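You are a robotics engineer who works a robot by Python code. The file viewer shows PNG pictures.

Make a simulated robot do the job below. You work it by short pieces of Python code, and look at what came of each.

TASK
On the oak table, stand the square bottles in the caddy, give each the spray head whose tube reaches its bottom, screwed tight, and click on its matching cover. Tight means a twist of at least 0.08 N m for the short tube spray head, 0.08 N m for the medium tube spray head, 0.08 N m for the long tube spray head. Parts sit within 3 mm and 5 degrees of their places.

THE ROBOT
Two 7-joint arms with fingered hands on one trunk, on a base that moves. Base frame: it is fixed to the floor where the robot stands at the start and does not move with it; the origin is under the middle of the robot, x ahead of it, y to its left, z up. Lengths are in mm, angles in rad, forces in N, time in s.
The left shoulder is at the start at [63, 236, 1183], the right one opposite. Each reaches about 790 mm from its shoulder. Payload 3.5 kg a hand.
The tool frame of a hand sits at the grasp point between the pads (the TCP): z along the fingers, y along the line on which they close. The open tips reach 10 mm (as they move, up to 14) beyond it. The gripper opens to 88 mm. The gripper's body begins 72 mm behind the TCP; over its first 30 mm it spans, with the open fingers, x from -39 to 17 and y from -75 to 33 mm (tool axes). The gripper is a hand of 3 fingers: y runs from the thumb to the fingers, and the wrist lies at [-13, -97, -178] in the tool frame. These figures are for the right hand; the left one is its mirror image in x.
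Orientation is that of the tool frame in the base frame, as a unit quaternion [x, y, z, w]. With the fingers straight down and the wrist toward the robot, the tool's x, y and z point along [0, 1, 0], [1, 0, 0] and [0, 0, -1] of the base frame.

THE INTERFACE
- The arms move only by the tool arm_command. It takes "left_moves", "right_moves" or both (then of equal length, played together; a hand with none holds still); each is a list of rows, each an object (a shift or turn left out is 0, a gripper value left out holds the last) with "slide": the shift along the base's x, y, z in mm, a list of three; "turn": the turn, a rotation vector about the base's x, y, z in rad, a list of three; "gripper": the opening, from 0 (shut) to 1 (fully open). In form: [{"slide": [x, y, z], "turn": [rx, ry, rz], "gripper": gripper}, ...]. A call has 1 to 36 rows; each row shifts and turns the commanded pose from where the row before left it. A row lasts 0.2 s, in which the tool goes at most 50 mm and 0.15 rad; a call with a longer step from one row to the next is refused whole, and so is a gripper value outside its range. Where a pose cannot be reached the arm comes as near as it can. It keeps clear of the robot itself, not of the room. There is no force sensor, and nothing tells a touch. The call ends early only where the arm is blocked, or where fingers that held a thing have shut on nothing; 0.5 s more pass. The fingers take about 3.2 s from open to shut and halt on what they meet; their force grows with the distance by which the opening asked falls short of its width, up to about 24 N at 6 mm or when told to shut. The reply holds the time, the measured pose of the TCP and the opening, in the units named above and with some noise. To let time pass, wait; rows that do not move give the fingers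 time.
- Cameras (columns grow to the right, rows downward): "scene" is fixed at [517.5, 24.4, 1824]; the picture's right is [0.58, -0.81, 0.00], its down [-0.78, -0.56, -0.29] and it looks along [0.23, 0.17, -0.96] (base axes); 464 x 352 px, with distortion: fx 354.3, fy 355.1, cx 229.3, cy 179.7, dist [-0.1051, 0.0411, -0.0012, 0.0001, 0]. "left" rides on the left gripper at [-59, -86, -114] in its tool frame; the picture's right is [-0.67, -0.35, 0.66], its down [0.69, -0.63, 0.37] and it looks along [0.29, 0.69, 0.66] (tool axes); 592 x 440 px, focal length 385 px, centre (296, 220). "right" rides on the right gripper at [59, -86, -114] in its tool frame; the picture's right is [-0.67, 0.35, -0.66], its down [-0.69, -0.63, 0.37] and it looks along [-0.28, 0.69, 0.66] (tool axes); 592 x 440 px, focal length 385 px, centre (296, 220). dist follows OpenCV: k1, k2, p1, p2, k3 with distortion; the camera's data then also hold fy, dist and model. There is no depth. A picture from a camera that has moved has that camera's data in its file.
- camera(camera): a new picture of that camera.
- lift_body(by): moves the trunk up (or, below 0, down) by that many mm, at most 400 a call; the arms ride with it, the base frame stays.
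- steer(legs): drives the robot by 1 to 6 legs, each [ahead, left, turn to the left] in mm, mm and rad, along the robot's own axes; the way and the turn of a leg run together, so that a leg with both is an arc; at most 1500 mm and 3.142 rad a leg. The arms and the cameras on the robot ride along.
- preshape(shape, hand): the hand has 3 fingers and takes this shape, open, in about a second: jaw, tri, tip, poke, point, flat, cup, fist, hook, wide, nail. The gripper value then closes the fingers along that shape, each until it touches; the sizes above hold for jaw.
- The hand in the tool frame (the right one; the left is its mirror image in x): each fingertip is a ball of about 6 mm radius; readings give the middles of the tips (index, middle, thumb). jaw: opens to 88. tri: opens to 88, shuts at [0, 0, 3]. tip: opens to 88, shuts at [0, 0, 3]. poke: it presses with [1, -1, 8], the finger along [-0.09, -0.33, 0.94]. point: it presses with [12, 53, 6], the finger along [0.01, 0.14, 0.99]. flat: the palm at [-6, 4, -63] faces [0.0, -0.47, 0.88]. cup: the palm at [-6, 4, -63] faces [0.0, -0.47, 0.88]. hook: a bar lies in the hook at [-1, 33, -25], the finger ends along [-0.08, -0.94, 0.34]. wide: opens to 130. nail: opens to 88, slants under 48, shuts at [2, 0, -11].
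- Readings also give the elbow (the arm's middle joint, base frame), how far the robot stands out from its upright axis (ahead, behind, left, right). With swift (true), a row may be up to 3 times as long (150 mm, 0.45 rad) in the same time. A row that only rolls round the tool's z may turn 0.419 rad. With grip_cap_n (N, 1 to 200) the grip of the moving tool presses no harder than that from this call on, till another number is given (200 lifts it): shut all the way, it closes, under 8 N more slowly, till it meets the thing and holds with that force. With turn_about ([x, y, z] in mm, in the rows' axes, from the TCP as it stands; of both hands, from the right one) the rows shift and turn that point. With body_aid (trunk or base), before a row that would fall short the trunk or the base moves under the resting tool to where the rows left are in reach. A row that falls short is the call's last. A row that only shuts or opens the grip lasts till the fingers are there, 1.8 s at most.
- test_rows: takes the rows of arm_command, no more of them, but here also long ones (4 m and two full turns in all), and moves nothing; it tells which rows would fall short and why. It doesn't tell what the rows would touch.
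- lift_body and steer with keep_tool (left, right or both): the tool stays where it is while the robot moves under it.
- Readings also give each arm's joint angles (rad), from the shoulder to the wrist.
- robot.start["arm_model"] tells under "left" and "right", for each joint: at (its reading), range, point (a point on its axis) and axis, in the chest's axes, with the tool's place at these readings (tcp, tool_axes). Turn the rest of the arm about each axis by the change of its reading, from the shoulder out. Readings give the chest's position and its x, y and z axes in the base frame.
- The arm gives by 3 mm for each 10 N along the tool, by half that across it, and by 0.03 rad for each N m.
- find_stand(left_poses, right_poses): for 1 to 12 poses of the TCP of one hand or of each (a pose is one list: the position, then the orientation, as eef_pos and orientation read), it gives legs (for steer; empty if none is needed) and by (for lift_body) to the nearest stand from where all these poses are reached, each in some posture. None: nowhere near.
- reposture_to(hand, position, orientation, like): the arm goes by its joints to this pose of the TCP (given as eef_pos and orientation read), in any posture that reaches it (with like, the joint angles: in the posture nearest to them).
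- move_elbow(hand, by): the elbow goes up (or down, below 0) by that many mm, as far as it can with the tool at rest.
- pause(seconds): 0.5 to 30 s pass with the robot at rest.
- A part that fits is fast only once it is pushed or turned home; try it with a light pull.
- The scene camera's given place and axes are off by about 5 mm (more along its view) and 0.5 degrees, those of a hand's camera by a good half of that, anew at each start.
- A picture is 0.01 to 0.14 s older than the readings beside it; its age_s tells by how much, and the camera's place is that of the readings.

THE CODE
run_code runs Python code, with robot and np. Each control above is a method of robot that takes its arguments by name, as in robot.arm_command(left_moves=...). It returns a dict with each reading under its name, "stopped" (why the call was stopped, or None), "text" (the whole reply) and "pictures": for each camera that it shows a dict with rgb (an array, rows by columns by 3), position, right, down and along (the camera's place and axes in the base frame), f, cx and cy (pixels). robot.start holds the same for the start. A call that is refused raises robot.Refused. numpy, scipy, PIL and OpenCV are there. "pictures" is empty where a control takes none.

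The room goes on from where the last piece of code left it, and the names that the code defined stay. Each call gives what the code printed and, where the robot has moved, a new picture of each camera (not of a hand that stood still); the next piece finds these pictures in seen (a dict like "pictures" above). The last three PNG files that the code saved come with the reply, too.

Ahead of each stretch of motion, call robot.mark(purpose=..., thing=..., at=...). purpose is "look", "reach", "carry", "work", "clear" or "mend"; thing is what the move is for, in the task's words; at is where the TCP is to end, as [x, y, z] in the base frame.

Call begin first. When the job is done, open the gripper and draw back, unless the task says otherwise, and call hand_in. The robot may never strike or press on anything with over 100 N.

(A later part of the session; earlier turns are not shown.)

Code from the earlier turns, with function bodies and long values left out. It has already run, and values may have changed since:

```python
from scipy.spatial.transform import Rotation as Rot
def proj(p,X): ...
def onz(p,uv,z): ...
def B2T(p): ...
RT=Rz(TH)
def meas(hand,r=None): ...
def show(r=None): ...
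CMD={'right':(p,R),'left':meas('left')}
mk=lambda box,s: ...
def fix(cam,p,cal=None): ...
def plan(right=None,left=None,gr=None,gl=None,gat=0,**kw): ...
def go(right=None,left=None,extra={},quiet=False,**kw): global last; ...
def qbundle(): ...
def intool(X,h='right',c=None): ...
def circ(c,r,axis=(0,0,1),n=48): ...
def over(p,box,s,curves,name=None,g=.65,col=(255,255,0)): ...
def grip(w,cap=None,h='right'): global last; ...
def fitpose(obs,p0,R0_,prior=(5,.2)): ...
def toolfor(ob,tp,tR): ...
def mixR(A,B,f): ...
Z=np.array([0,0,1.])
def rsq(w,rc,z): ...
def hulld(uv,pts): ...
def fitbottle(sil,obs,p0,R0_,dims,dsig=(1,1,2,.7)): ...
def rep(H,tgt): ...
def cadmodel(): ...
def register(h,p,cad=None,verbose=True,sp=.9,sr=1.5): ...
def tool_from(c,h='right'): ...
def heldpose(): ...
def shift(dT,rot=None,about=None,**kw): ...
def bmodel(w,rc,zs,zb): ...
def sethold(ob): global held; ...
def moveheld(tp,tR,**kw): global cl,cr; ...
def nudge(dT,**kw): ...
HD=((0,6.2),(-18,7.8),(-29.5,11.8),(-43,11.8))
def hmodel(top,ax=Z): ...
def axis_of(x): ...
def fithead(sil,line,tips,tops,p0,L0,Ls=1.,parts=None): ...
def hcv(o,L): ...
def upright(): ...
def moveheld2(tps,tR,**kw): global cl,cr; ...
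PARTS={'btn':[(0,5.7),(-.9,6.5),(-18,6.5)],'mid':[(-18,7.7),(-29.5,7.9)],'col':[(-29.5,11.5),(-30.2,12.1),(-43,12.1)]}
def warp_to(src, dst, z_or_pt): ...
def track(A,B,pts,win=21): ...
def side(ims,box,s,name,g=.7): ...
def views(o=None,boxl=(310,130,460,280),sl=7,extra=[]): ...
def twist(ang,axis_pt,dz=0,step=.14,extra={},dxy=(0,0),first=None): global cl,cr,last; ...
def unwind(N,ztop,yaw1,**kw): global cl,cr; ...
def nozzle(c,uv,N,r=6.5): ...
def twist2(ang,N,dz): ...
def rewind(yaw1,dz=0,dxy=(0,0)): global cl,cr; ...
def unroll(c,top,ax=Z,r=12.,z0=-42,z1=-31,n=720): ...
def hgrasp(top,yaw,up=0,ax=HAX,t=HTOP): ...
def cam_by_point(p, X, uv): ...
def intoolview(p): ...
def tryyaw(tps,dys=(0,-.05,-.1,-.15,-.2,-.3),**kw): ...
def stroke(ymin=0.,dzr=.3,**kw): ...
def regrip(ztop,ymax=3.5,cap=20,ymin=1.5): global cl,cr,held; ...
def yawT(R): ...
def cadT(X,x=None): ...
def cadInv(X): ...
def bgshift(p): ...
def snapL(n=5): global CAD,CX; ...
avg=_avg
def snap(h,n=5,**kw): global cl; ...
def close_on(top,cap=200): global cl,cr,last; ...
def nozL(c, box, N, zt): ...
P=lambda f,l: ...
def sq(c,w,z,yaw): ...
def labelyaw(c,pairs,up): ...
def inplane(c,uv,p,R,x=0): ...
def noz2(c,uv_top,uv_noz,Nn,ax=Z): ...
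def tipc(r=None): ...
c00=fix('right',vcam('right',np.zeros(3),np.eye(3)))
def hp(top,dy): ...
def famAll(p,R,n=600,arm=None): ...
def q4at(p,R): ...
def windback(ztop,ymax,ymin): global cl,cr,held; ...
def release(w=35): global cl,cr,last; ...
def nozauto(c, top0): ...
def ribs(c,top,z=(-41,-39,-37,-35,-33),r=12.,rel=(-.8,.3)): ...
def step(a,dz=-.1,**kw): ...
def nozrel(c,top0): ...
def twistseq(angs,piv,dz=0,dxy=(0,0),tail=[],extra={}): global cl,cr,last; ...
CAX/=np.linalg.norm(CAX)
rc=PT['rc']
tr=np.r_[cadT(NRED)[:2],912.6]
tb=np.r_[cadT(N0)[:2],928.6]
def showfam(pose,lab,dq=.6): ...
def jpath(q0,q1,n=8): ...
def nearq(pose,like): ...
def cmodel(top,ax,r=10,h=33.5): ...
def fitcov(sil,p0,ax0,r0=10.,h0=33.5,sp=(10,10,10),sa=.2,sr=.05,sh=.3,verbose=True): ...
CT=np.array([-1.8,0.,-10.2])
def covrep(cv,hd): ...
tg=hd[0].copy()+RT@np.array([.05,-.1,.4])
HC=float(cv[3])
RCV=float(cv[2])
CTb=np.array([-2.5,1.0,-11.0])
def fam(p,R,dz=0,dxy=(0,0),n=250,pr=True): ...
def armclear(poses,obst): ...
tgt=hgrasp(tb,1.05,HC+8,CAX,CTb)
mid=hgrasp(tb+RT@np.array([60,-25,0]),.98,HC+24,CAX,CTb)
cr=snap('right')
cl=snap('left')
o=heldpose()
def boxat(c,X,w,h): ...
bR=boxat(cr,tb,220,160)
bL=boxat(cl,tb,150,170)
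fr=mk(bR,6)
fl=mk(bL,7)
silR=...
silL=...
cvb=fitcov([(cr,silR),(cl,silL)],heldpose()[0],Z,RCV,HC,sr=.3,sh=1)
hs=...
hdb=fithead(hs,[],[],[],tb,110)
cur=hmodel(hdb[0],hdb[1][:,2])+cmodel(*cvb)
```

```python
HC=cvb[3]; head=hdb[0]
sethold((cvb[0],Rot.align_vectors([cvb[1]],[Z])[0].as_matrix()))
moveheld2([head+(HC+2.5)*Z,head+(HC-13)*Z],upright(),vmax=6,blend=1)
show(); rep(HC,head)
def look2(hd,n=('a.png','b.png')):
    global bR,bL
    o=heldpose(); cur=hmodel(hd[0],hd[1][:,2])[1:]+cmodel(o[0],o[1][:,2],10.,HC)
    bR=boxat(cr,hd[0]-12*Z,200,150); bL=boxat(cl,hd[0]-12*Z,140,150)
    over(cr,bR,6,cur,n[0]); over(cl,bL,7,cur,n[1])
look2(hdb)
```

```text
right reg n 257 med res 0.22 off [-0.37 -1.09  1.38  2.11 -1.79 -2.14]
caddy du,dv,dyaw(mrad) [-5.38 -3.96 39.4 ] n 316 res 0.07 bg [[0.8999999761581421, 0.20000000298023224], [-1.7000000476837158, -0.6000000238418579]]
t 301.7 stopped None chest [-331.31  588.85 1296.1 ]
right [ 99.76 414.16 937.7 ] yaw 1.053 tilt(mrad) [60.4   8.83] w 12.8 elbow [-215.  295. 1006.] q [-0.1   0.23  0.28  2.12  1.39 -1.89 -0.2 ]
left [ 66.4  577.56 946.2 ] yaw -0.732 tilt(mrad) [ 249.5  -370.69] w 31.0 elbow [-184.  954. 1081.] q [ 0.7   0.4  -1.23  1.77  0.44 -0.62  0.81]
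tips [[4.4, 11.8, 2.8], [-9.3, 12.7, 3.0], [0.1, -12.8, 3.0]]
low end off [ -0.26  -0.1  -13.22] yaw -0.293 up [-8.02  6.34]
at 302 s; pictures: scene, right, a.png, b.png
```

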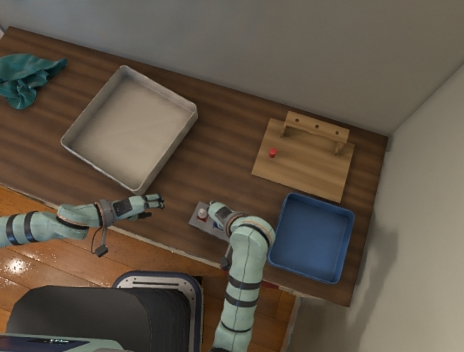

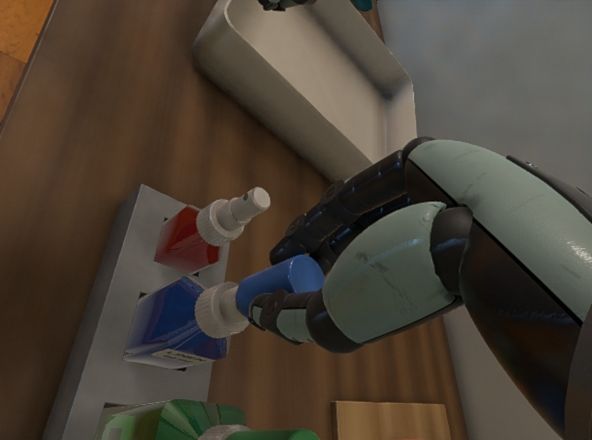

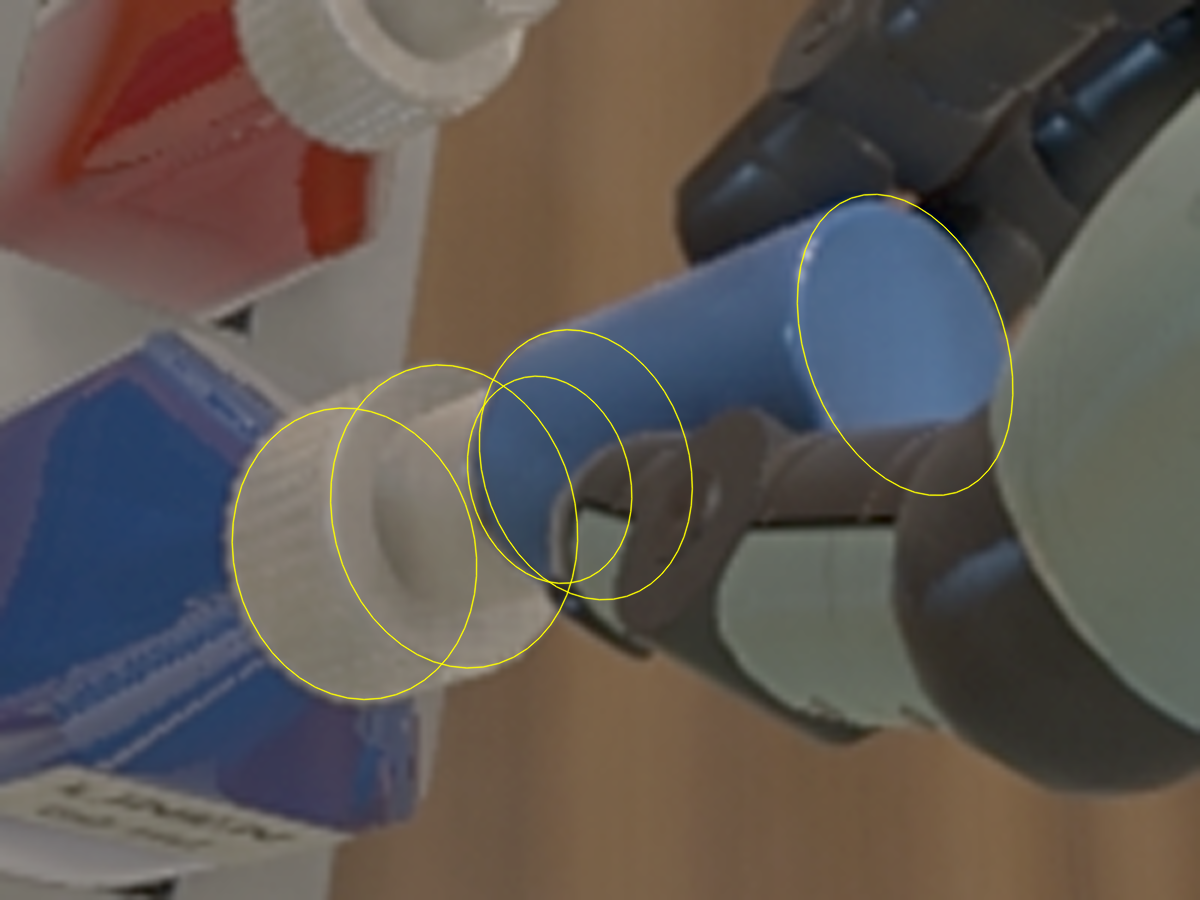

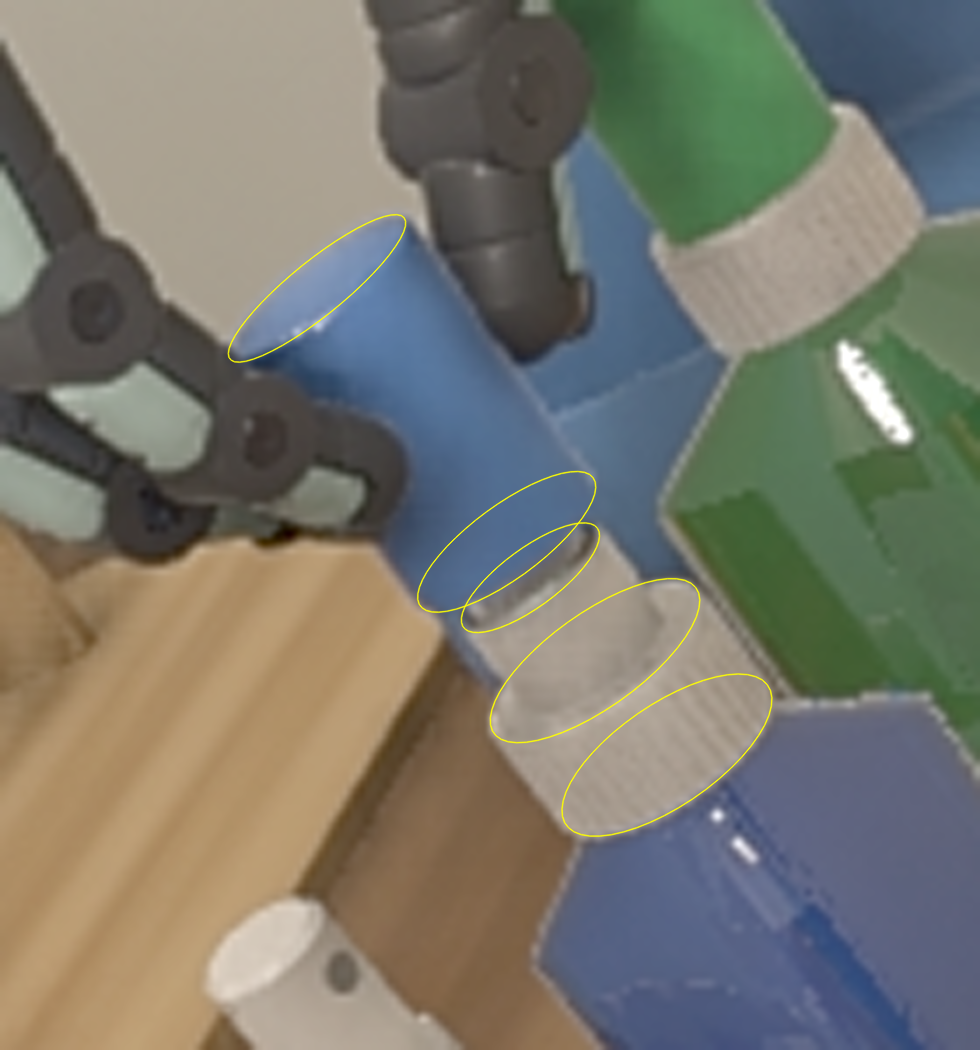

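```python
robot.mark(purpose='work',thing='blue cover',at=(meas('right')[0]-21*Z).round(1).tolist())
moveheld2([head+(HC-16)*Z,head+(HC-30.5)*Z],heldpose()[1],vmax=5,blend=1)
show(); rep(HC,head); look2(hdb)
```

```text
right reg n 268 med res 0.25 off [-0.1   1.11  1.44  0.74 -1.75 -1.95]
caddy du,dv,dyaw(mrad) [-4.97 -3.89 39.28] n 319 res 0.09 bg [[0.6000000238418579, 0.10000000149011612], [0.30000001192092896, -1.899999976158142]]
t 303.1 stopped None chest [-331.8   588.58 1295.9 ]
right [100.51 413.52 922.  ] yaw 1.051 tilt(mrad) [64.07  7.19] w 12.9 elbow [-219.  286. 1009.] q [-0.13  0.26  0.25  2.08  1.35 -1.78 -0.26]
left [ 66.15 577.42 946.  ] yaw -0.730 tilt(mrad) [ 251.94 -369.88] w 31.0 elbow [-184.  954. 1081.] q [ 0.7   0.4  -1.23  1.77  0.44 -0.62  0.81]
tips [[4.4, 11.8, 2.8], [-9.3, 12.7, 3.0], [0.1, -12.8, 3.0]]
low end off [  0.05  -0.15 -29.12] yaw -0.294 up [-6.46  6.6 ]
at 303 s; pictures: scene, right, a.png, b.png
```

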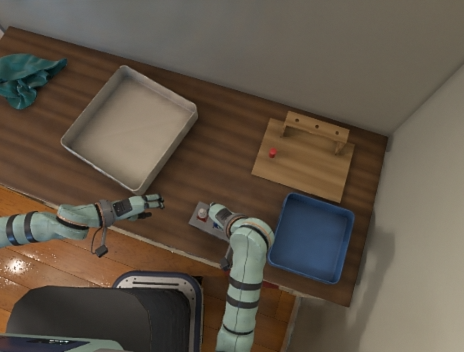

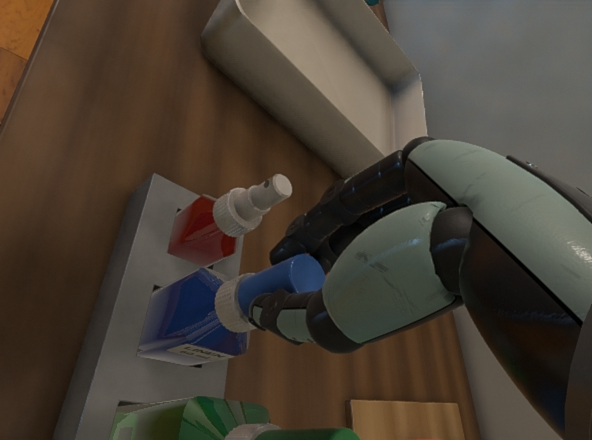

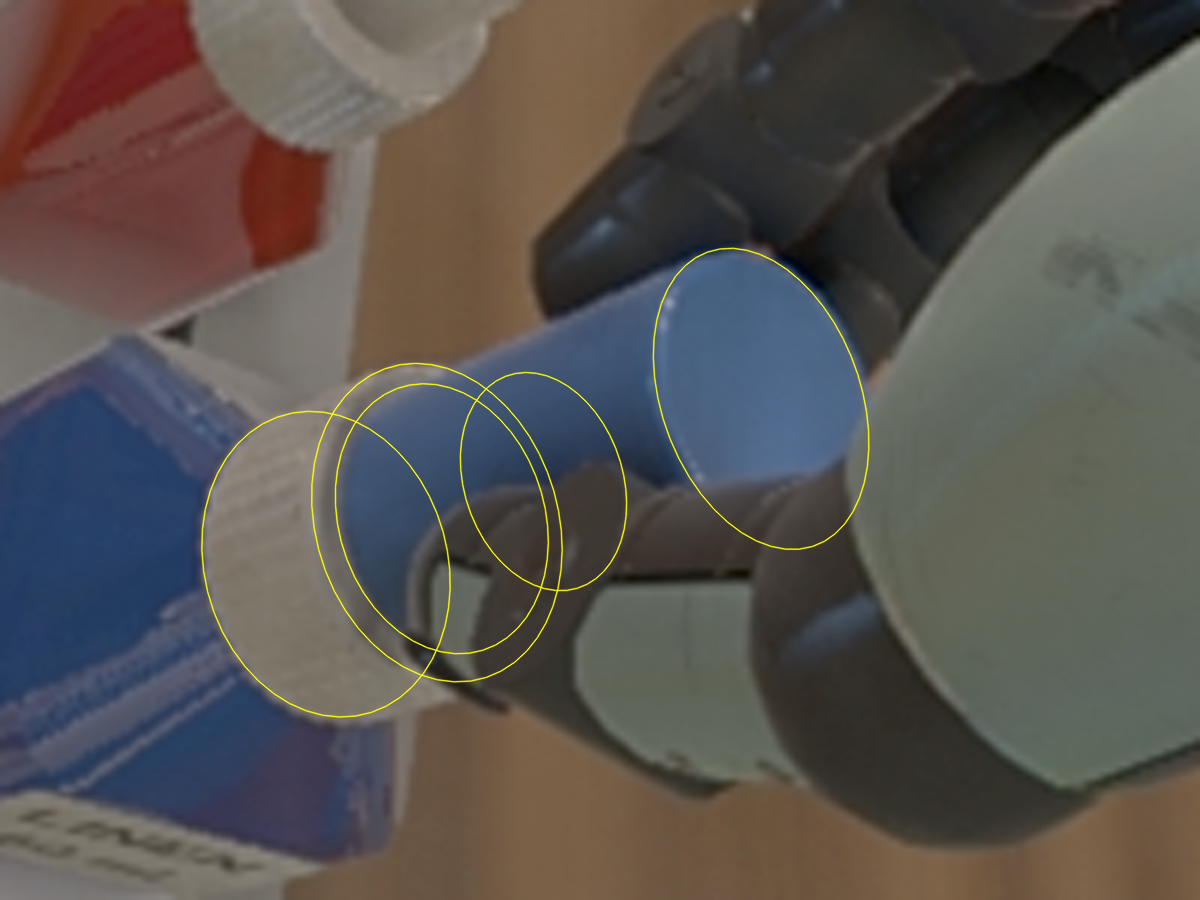

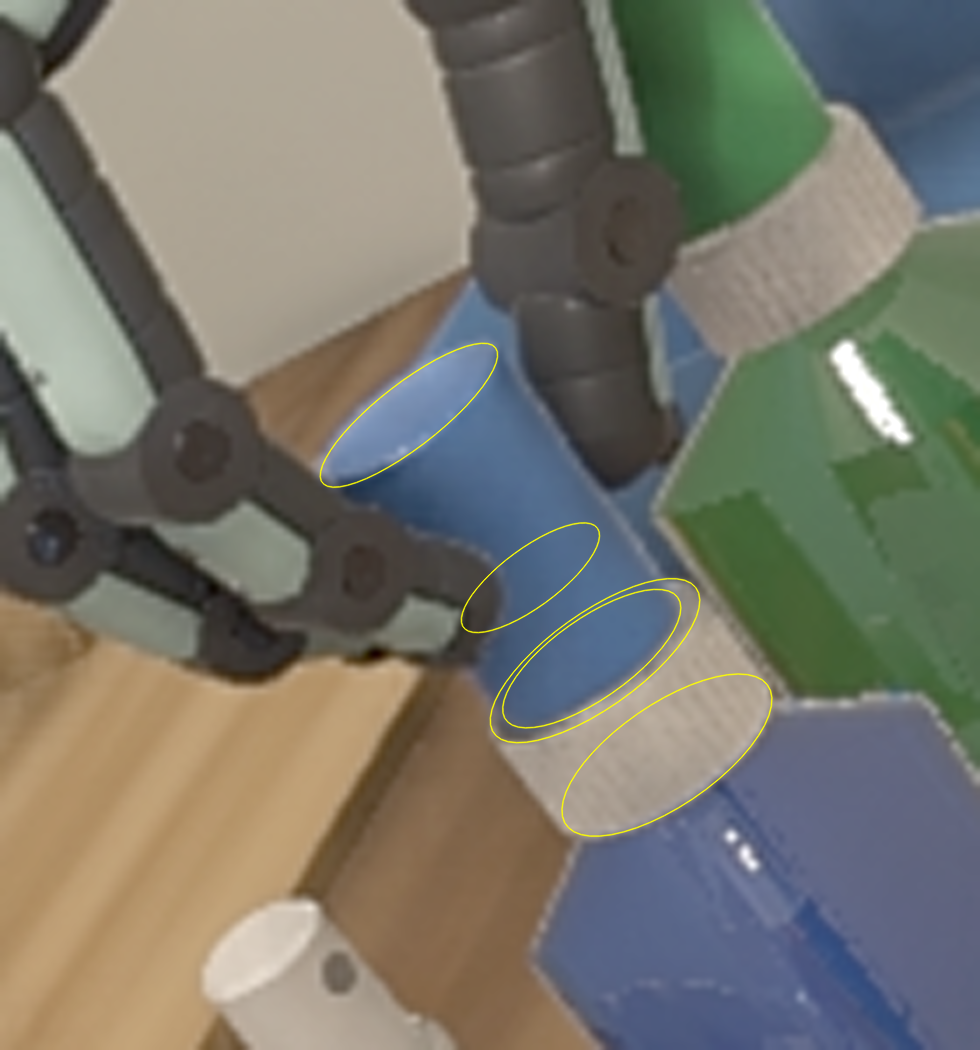

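```python
cl0=cl;cr0=cr
last=robot.arm_command(right_moves=[{'gripper':0},{'slide':[0,0,-2]},{'slide':[0,0,-2]}],grip_cap_n=14); show()
cr=snap('right');cl=snap('left'); rep(HC,head); side([cl0,cl],bL,6,'a.png'); side([cr0,cr],bR,4,'b.png')
```

```text
t 303.9 stopped None chest [-333.17  588.89 1296.8 ]
right [ 99.85 415.5  918.6 ] yaw 1.053 tilt(mrad) [67.48 10.13] w 12.9 elbow [-219.  288. 1007.] q [-0.13  0.25  0.25  2.08  1.35 -1.78 -0.27]
left [ 65.52 579.81 946.7 ] yaw -0.731 tilt(mrad) [ 250.29 -372.56] w 31.0 elbow [-184.  954. 1081.] q [ 0.7   0.4  -1.23  1.77  0.44 -0.62  0.81]
tips [[4.0, 12.3, 3.4], [-9.3, 12.7, 3.0], [-0.2, -12.4, 2.0]]
right reg n 263 med res 0.20 off [ 1.16  1.09  1.57  0.32 -1.01 -2.  ]
caddy du,dv,dyaw(mrad) [-4.85 -4.05 39.06] n 318 res 0.10 bg [[1.5, 0.20000000298023224], [-1.7999999523162842, 0.10000000149011612]]
low end off [ -0.1    0.62 -31.07] yaw -0.294 up [-10.01   5.24]
at 304 s; pictures: scene, a.png, b.png
```

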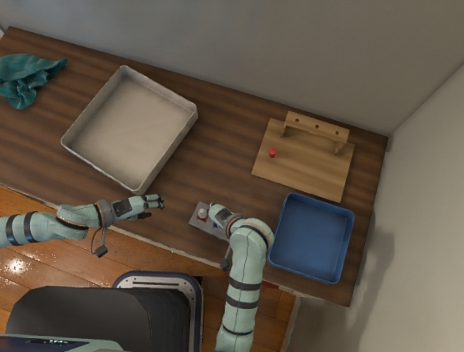

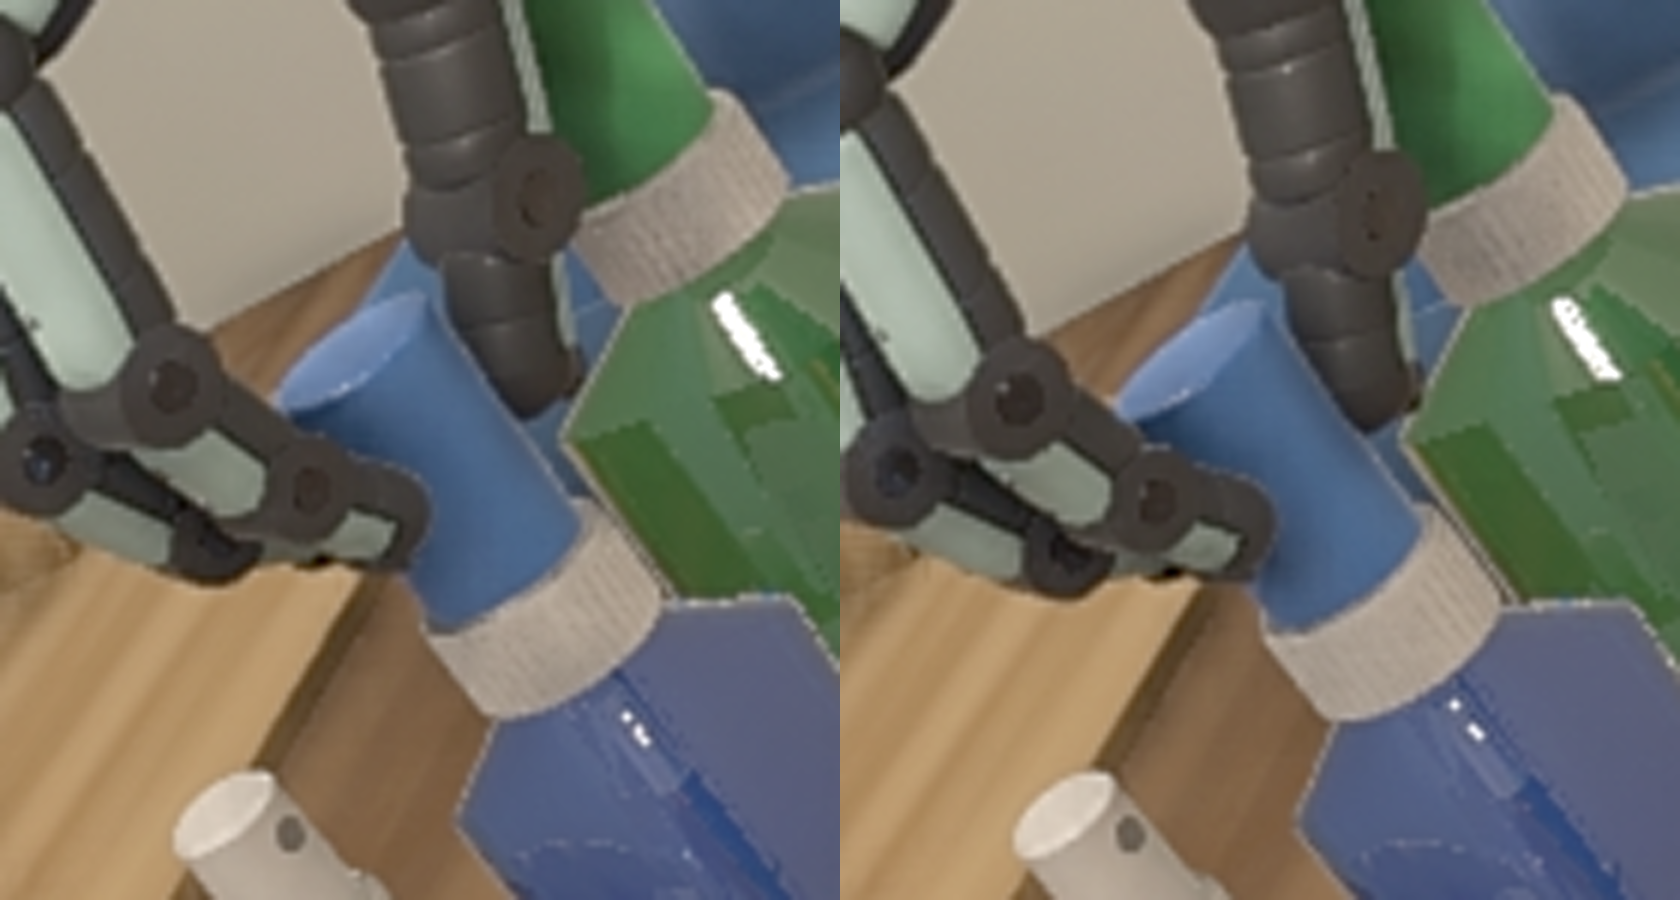

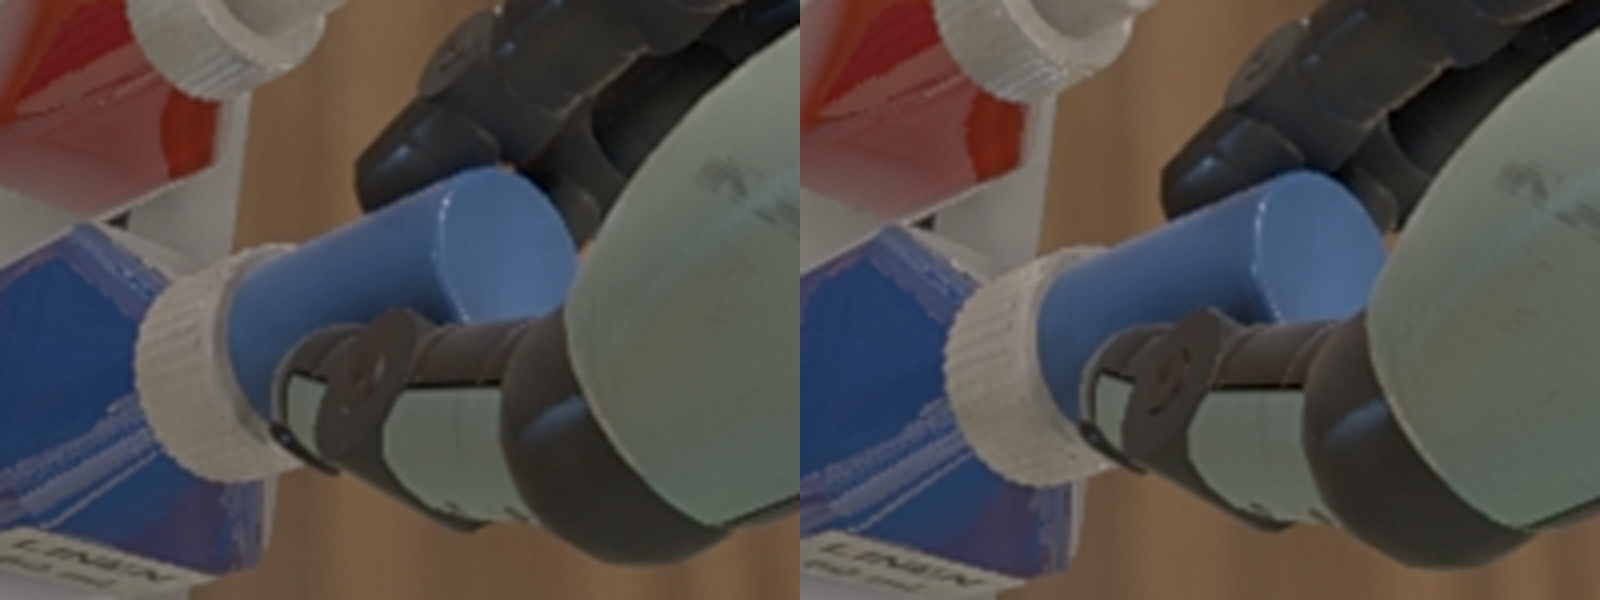

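```python
cl0=cl;cr0=cr
twistseq([0,0,0,0],head,dz=8,dxy=(0,-.5))
rep(HC,head); bb=(390,90,540,260); side([cl0,cl],bb,6,'a.png'); side([cr0,cr],(120,230,340,390),4,'b.png')
```

```text
t 305.1 stopped None chest [-331.6   588.21 1297.3 ]
right [ 99.93 414.01 924.9 ] yaw 1.051 tilt(mrad) [64.86  9.02] w 12.6 elbow [-214.  282. 1008.] q [-0.13  0.27  0.24  2.09  1.36 -1.79 -0.25]
left [ 67.2  578.46 945.  ] yaw -0.731 tilt(mrad) [ 250.29 -372.56] w 31.0 elbow [-184.  954. 1081.] q [ 0.7   0.4  -1.23  1.77  0.44 -0.62  0.81]
tips [[4.0, 12.3, 3.4], [-9.3, 12.7, 3.0], [-0.2, -12.4, 2.0]]
right reg n 250 med res 0.18 off [-0.16 -1.24  1.43  1.55 -1.22 -1.5 ]
caddy du,dv,dyaw(mrad) [-5.39 -3.97 39.37] n 317 res 0.09 bg [[0.800000011920929, 0.10000000149011612], [0.10000000149011612, -1.899999976158142]]
low end off [ -0.11   0.03 -26.29] yaw -0.293 up [-8.34  5.61]
at 305 s; pictures: scene, right, a.png, b.png
```

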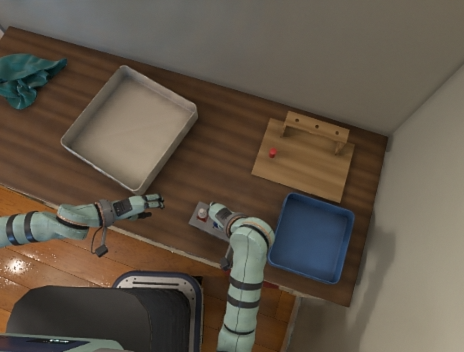

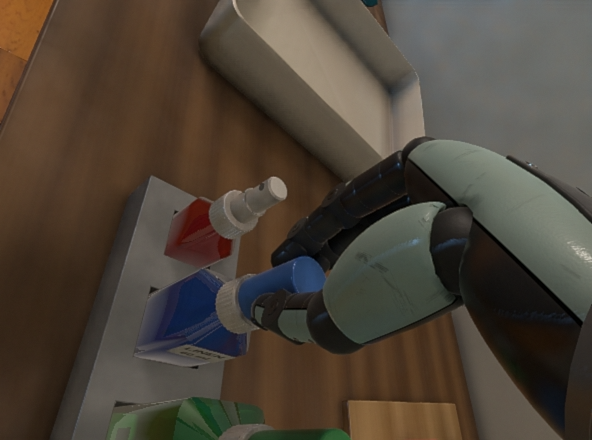

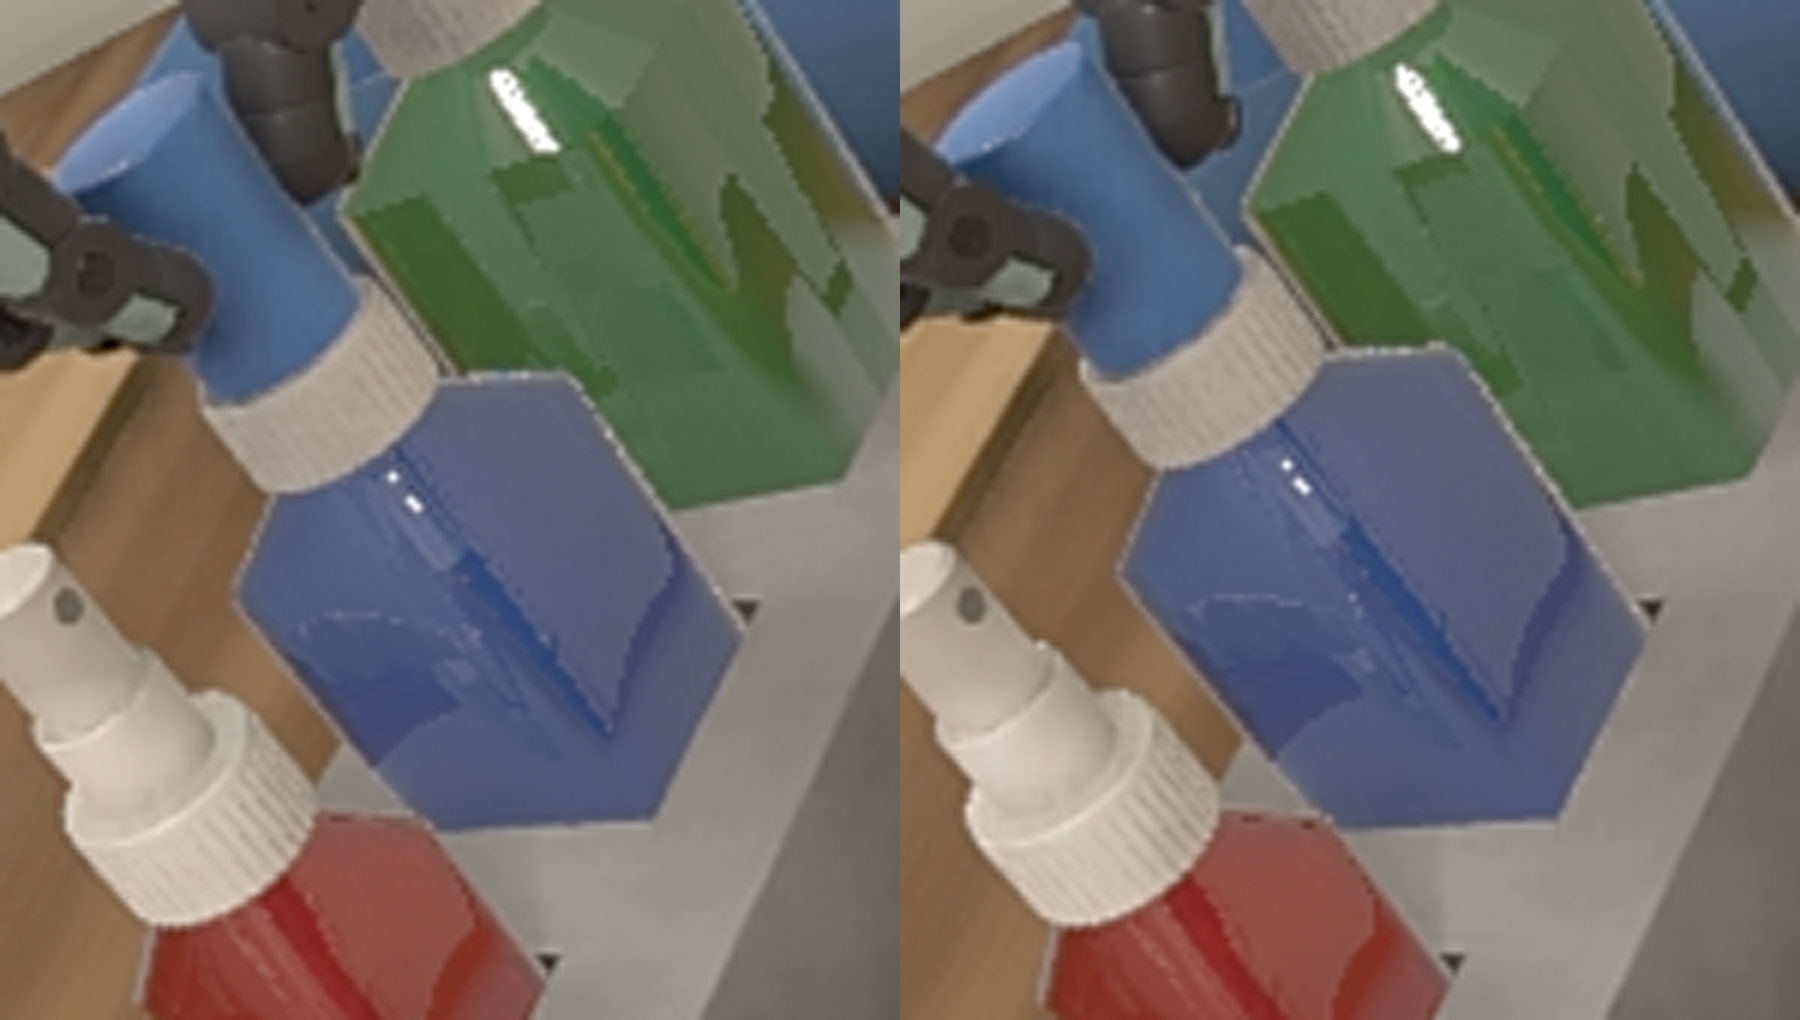

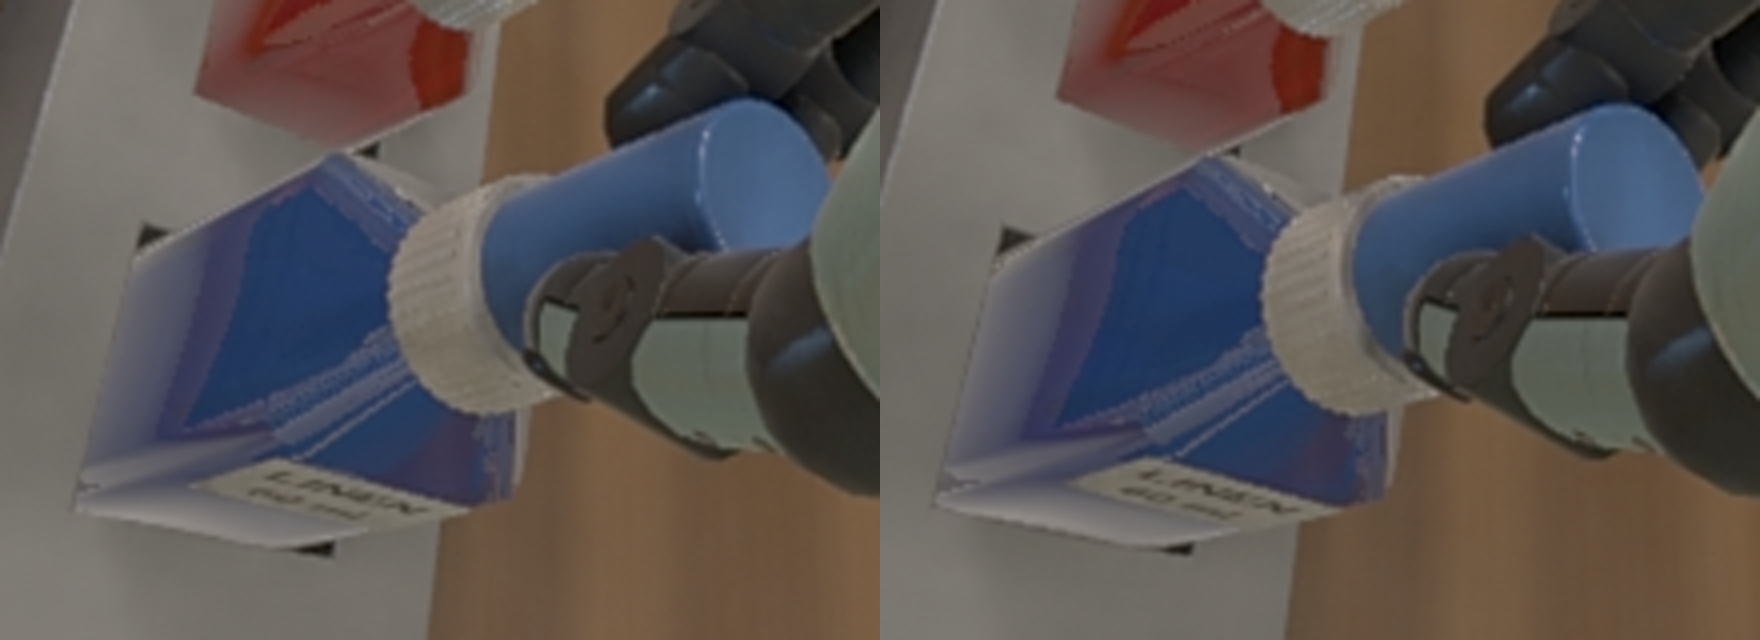

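```python
last=robot.arm_command(right_moves=[{'slide':[0,0,-2.4]},{'slide':[0,0,-2.2]}]); cr=snap('right'); rep(HC,head)
robot.mark(purpose='clear',thing='blue cover',at=(meas('right')[0]+40*Z).round(1).tolist())
release(34); show()
side([cl0,cl],bb,6,'a.png')
CMD['right']=meas('right'); p,R=CMD['right']
CPn=np.array(last['chest position']); CAn=np.array(last['chest axes']).T
for yw in (.6,.8,1.0):
    w=[(p+42*Z,R),hgrasp(rc+RT@np.array([-50,15,0]),yw,105,CAX,CT),hgrasp(rc,yw,28,CAX,CT)]
    out,poses=plan(w,vmax=35,blend=8); print(yw,robot.test_rows(**out)['text'][:60]); armclear(poses['right'][3:]+[hgrasp(rc,yw,0,CAX,CT)],[tg+3*Z,tb,tr]); print(q4at(*hgrasp(rc,yw,0,CAX,CT)))
print([B2T(x[0]).round() for x in poses['right']])
```

```text
right reg n 273 med res 0.30 off [ 1.26  0.68 -0.01  1.11 -1.21 -1.14]
low end off [ -0.74  -1.37 -29.24] yaw -0.293 up [-7.04  3.94]
right reg n 262 med res 0.23 off [-0.2   0.14  0.69  1.21 -1.96 -1.43]
caddy du,dv,dyaw(mrad) [-5.34 -3.98 39.31] n 317 res 0.09 bg [[0.699999988079071, 0.10000000149011612], [5.900000095367432, -4.199999809265137]]
recovery cam [ 0.06  0.68 -1.46] [-0.39 -0.2  -0.08] reported [ 0.06  0.19 -0.6 ]
t 307.3 stopped None chest [-331.6   588.21 1297.3 ]
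right [ 99.84 413.72 920.3 ] yaw 1.051 tilt(mrad) [63.03  9.81] w 31.5 elbow [-222.  286. 1009.] q [-0.13  0.26  0.24  2.08  1.35 -1.78 -0.27]
left [ 67.17 578.37 944.9 ] yaw -0.731 tilt(mrad) [ 250.29 -372.56] w 31.0 elbow [-184.  954. 1081.] q [ 0.7   0.4  -1.23  1.77  0.44 -0.62  0.81]
tips [[5.7, 22.7, 2.1], [-8.9, 22.9, 2.5], [0.2, -24.0, 3.0]]
0.6 every row is in reach
right fingertips at the last pose, as 
least axis distance to tops 108 least v 106 least z 1000
0.45
0.8 every row is in reach
right fingertips at the last pose, as 
none at [360.04 338.35 830.36]
least axis distance to tops 117 least v 106 least z 1000
None
1.0 right hand would fall short: row 12 (row 12: the arm is stre
none at [359.77 338.15 858.36]
none at [359.77 338.15 830.36]
least axis distance to tops 118 least v 109 least z 1001
None
[array([100., 414., 920.]), array([100., 414., 936.]), array([107., 412., 960.]), array([137., 403., 958.]), array([168., 394., 954.]), array([198., 385., 950.]), array([229., 376., 946.]), array([260., 368., 942.]), array([291., 359., 938.]), array([316., 351., 925.]), array([334., 346., 898.]), array([351., 341., 872.]), array([360., 338., 858.])]
at 307 s; pictures: scene, right, a.png
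```

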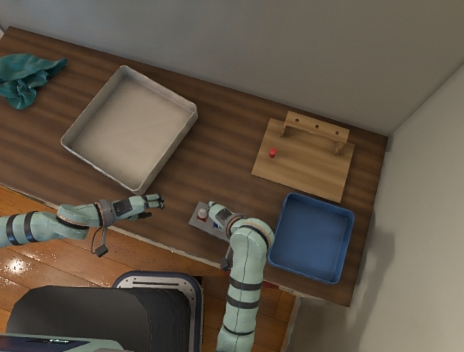

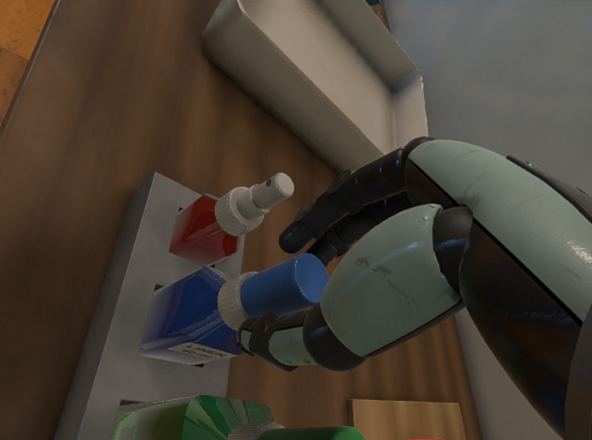

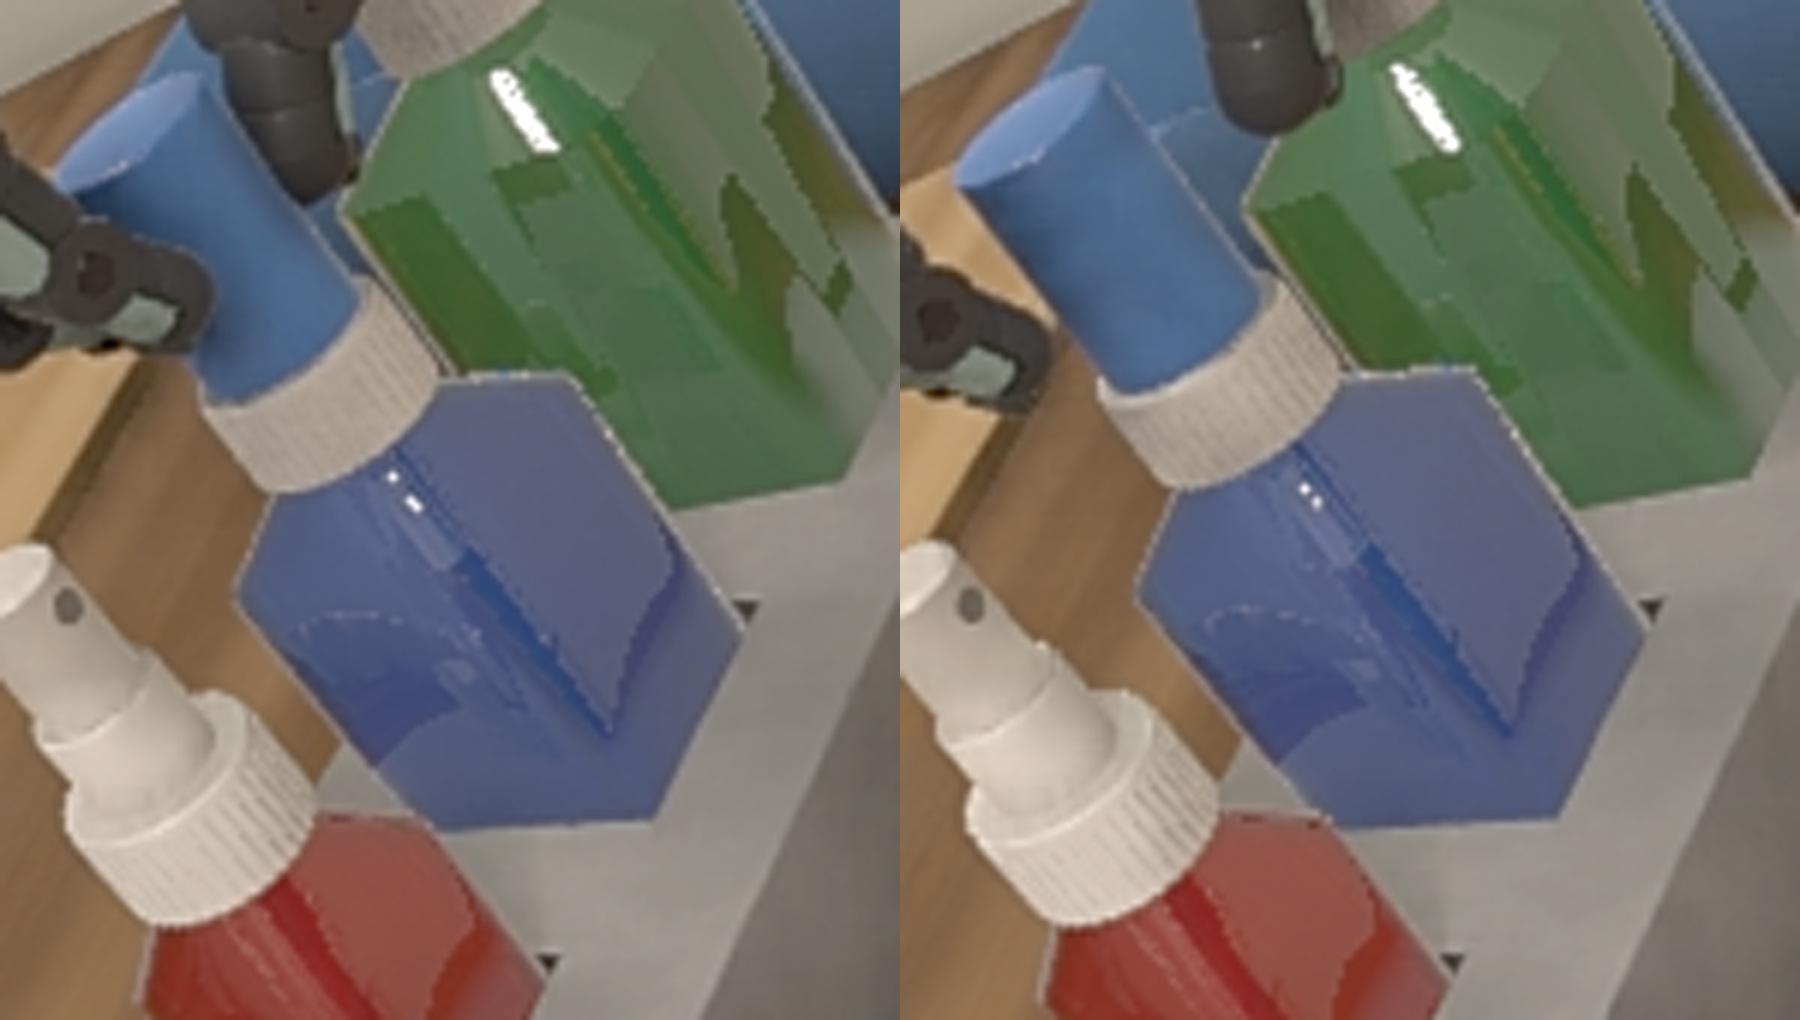

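```python
YR=.4
w=[(p+42*Z,R),hgrasp(rc+RT@np.array([-45,12,0]),YR,100,CAX,CT),hgrasp(rc,YR,28,CAX,CT)]
out,poses=plan(w,vmax=30,blend=6); armclear(poses['right'][3:]+[hgrasp(rc,YR,0,CAX,CT)],[tg+3*Z,tb+3*Z,tr]); print(q4at(*hgrasp(rc,YR,0,CAX,CT)))
print([B2T(x[0]).round() for x in poses['right']])
assert np.linalg.norm((poses['right'][1][0]-p)[:2])<1 and poses['right'][2][0][2]>955 and np.linalg.norm((poses['right'][2][0]-p)[:2])<5
robot.mark(purpose='reach',thing='red cover',at=hgrasp(rc,YR,0,CAX,CT)[0].round(1).tolist())
go(right=w,vmax=30,blend=6)
pr_=avg('right'); c=fix('right',pr_)
over(c,(180,230,330,380),7,cmodel(rc,Z,10.2,33)+[rc[None]],'a.png');
```

```text
least axis distance to tops 95 least v 106 least z 998
0.67
[array([100., 414., 920.]), array([100., 414., 935.]), array([103., 413., 960.]), array([130., 405., 958.]), array([158., 397., 954.]), array([186., 388., 949.]), array([214., 380., 945.]), array([243., 372., 941.]), array([271., 364., 937.]), array([299., 356., 933.]), array([322., 349., 920.]), array([337., 345., 896.]), array([353., 341., 871.]), array([361., 339., 858.])]
t 311.1 stopped None chest [-330.78  588.17 1297.3 ]
right [362.38 336.7  856.5 ] yaw 0.399 tilt(mrad) [43.99 -1.95] w 31.8 elbow [ -12.  316. 1082.] q [ 0.56  0.42  0.34  0.84  0.85 -1.04 -0.35]
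left [ 67.21 578.15 945.1 ] yaw -0.732 tilt(mrad) [ 249.89 -372.41] w 31.0 elbow [-184.  954. 1081.] q [ 0.69  0.4  -1.23  1.78  0.43 -0.62  0.81]
tips [[5.7, 22.7, 2.1], [-8.9, 22.9, 2.5], [0.2, -24.0, 3.0]]
at 311 s; pictures: scene, right, a.png
```

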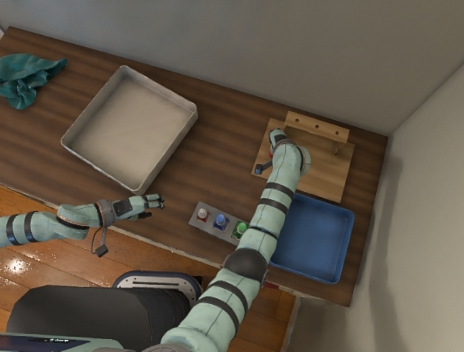

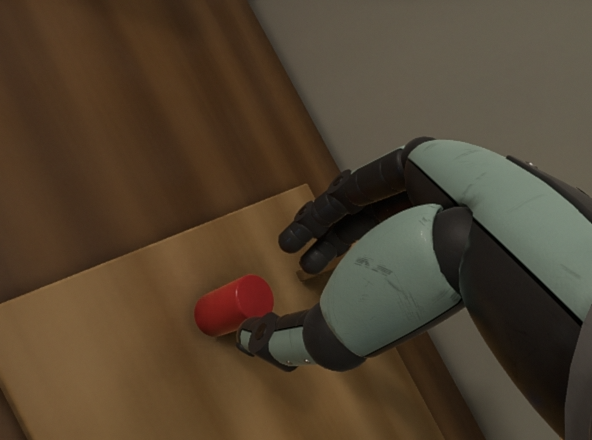

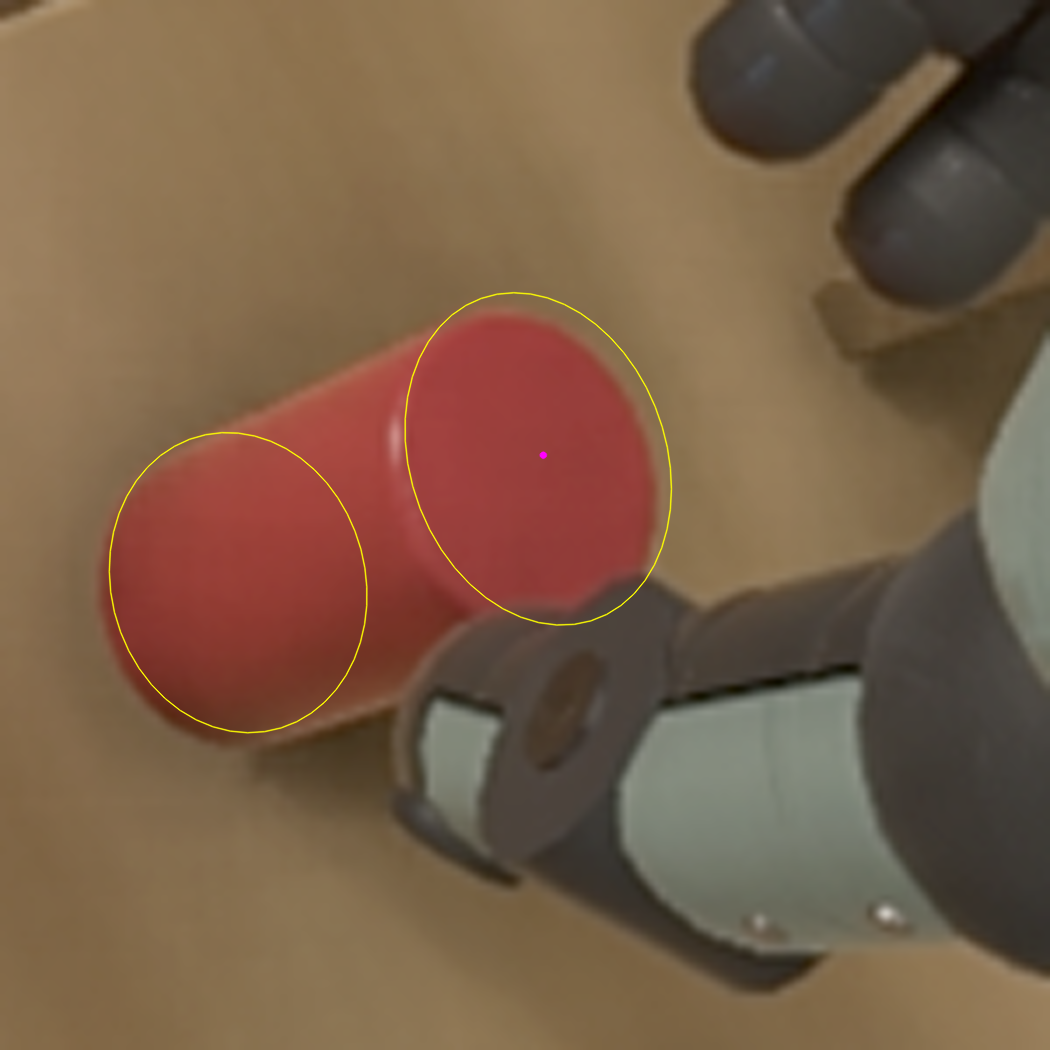

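```python
f=mk((180,230,330,380),7)
sil=P(f,[(98,585),(118,665),(170,725),(240,748),(320,730),(380,710),(125,500),(190,452),(280,403),(380,352),(450,322),(505,313),(575,340),(630,405),(656,490),(648,560)])
cvr=fitcov([(c,sil)],rc,Z,10.1,33,sp=(5,5,.8),sa=.004,sr=.2,sh=.5); print(B2T(cvr[0]),B2T(onz(c,f(528,470),840.6)))
CMD['right']=meas('right')
go(right=[hgrasp(cvr[0],YR,0,CAX,np.array([-2.2,0.3,-10.2]))],vmax=14)
c00['rgb']=avg('right')['rgb']; over(c00,(200,210,360,380),7,cmodel(CTb,CAX,10.2,33),'a.png');
```

```text
res [ 0.2  0.  -0.2 -0.3  0.1  0.2 -0.1 -0.5  0.2  0.6  0.1 -0.2 -0.1 -0.   0.2 -0. ] r,h (np.float64(10.263335788625513), np.float64(32.77247620360833))
[359.63 336.42 840.59] [359.28 336.72 840.6 ]
t 312.3 stopped None chest [-330.78  588.17 1297.3 ]
right [359.21 339.33 831.5 ] yaw 0.399 tilt(mrad) [43.99 -1.95] w 31.8 elbow [ -10.  322. 1084.] q [ 0.57  0.41  0.33  0.73  0.86 -0.93 -0.44]
left [ 67.18 578.05 945.1 ] yaw -0.732 tilt(mrad) [ 249.89 -372.41] w 31.0 elbow [-184.  954. 1081.] q [ 0.69  0.4  -1.23  1.78  0.43 -0.62  0.81]
tips [[5.7, 22.7, 2.1], [-8.9, 22.9, 2.5], [0.2, -24.0, 3.0]]
at 312 s; pictures: scene, right, a.png
```

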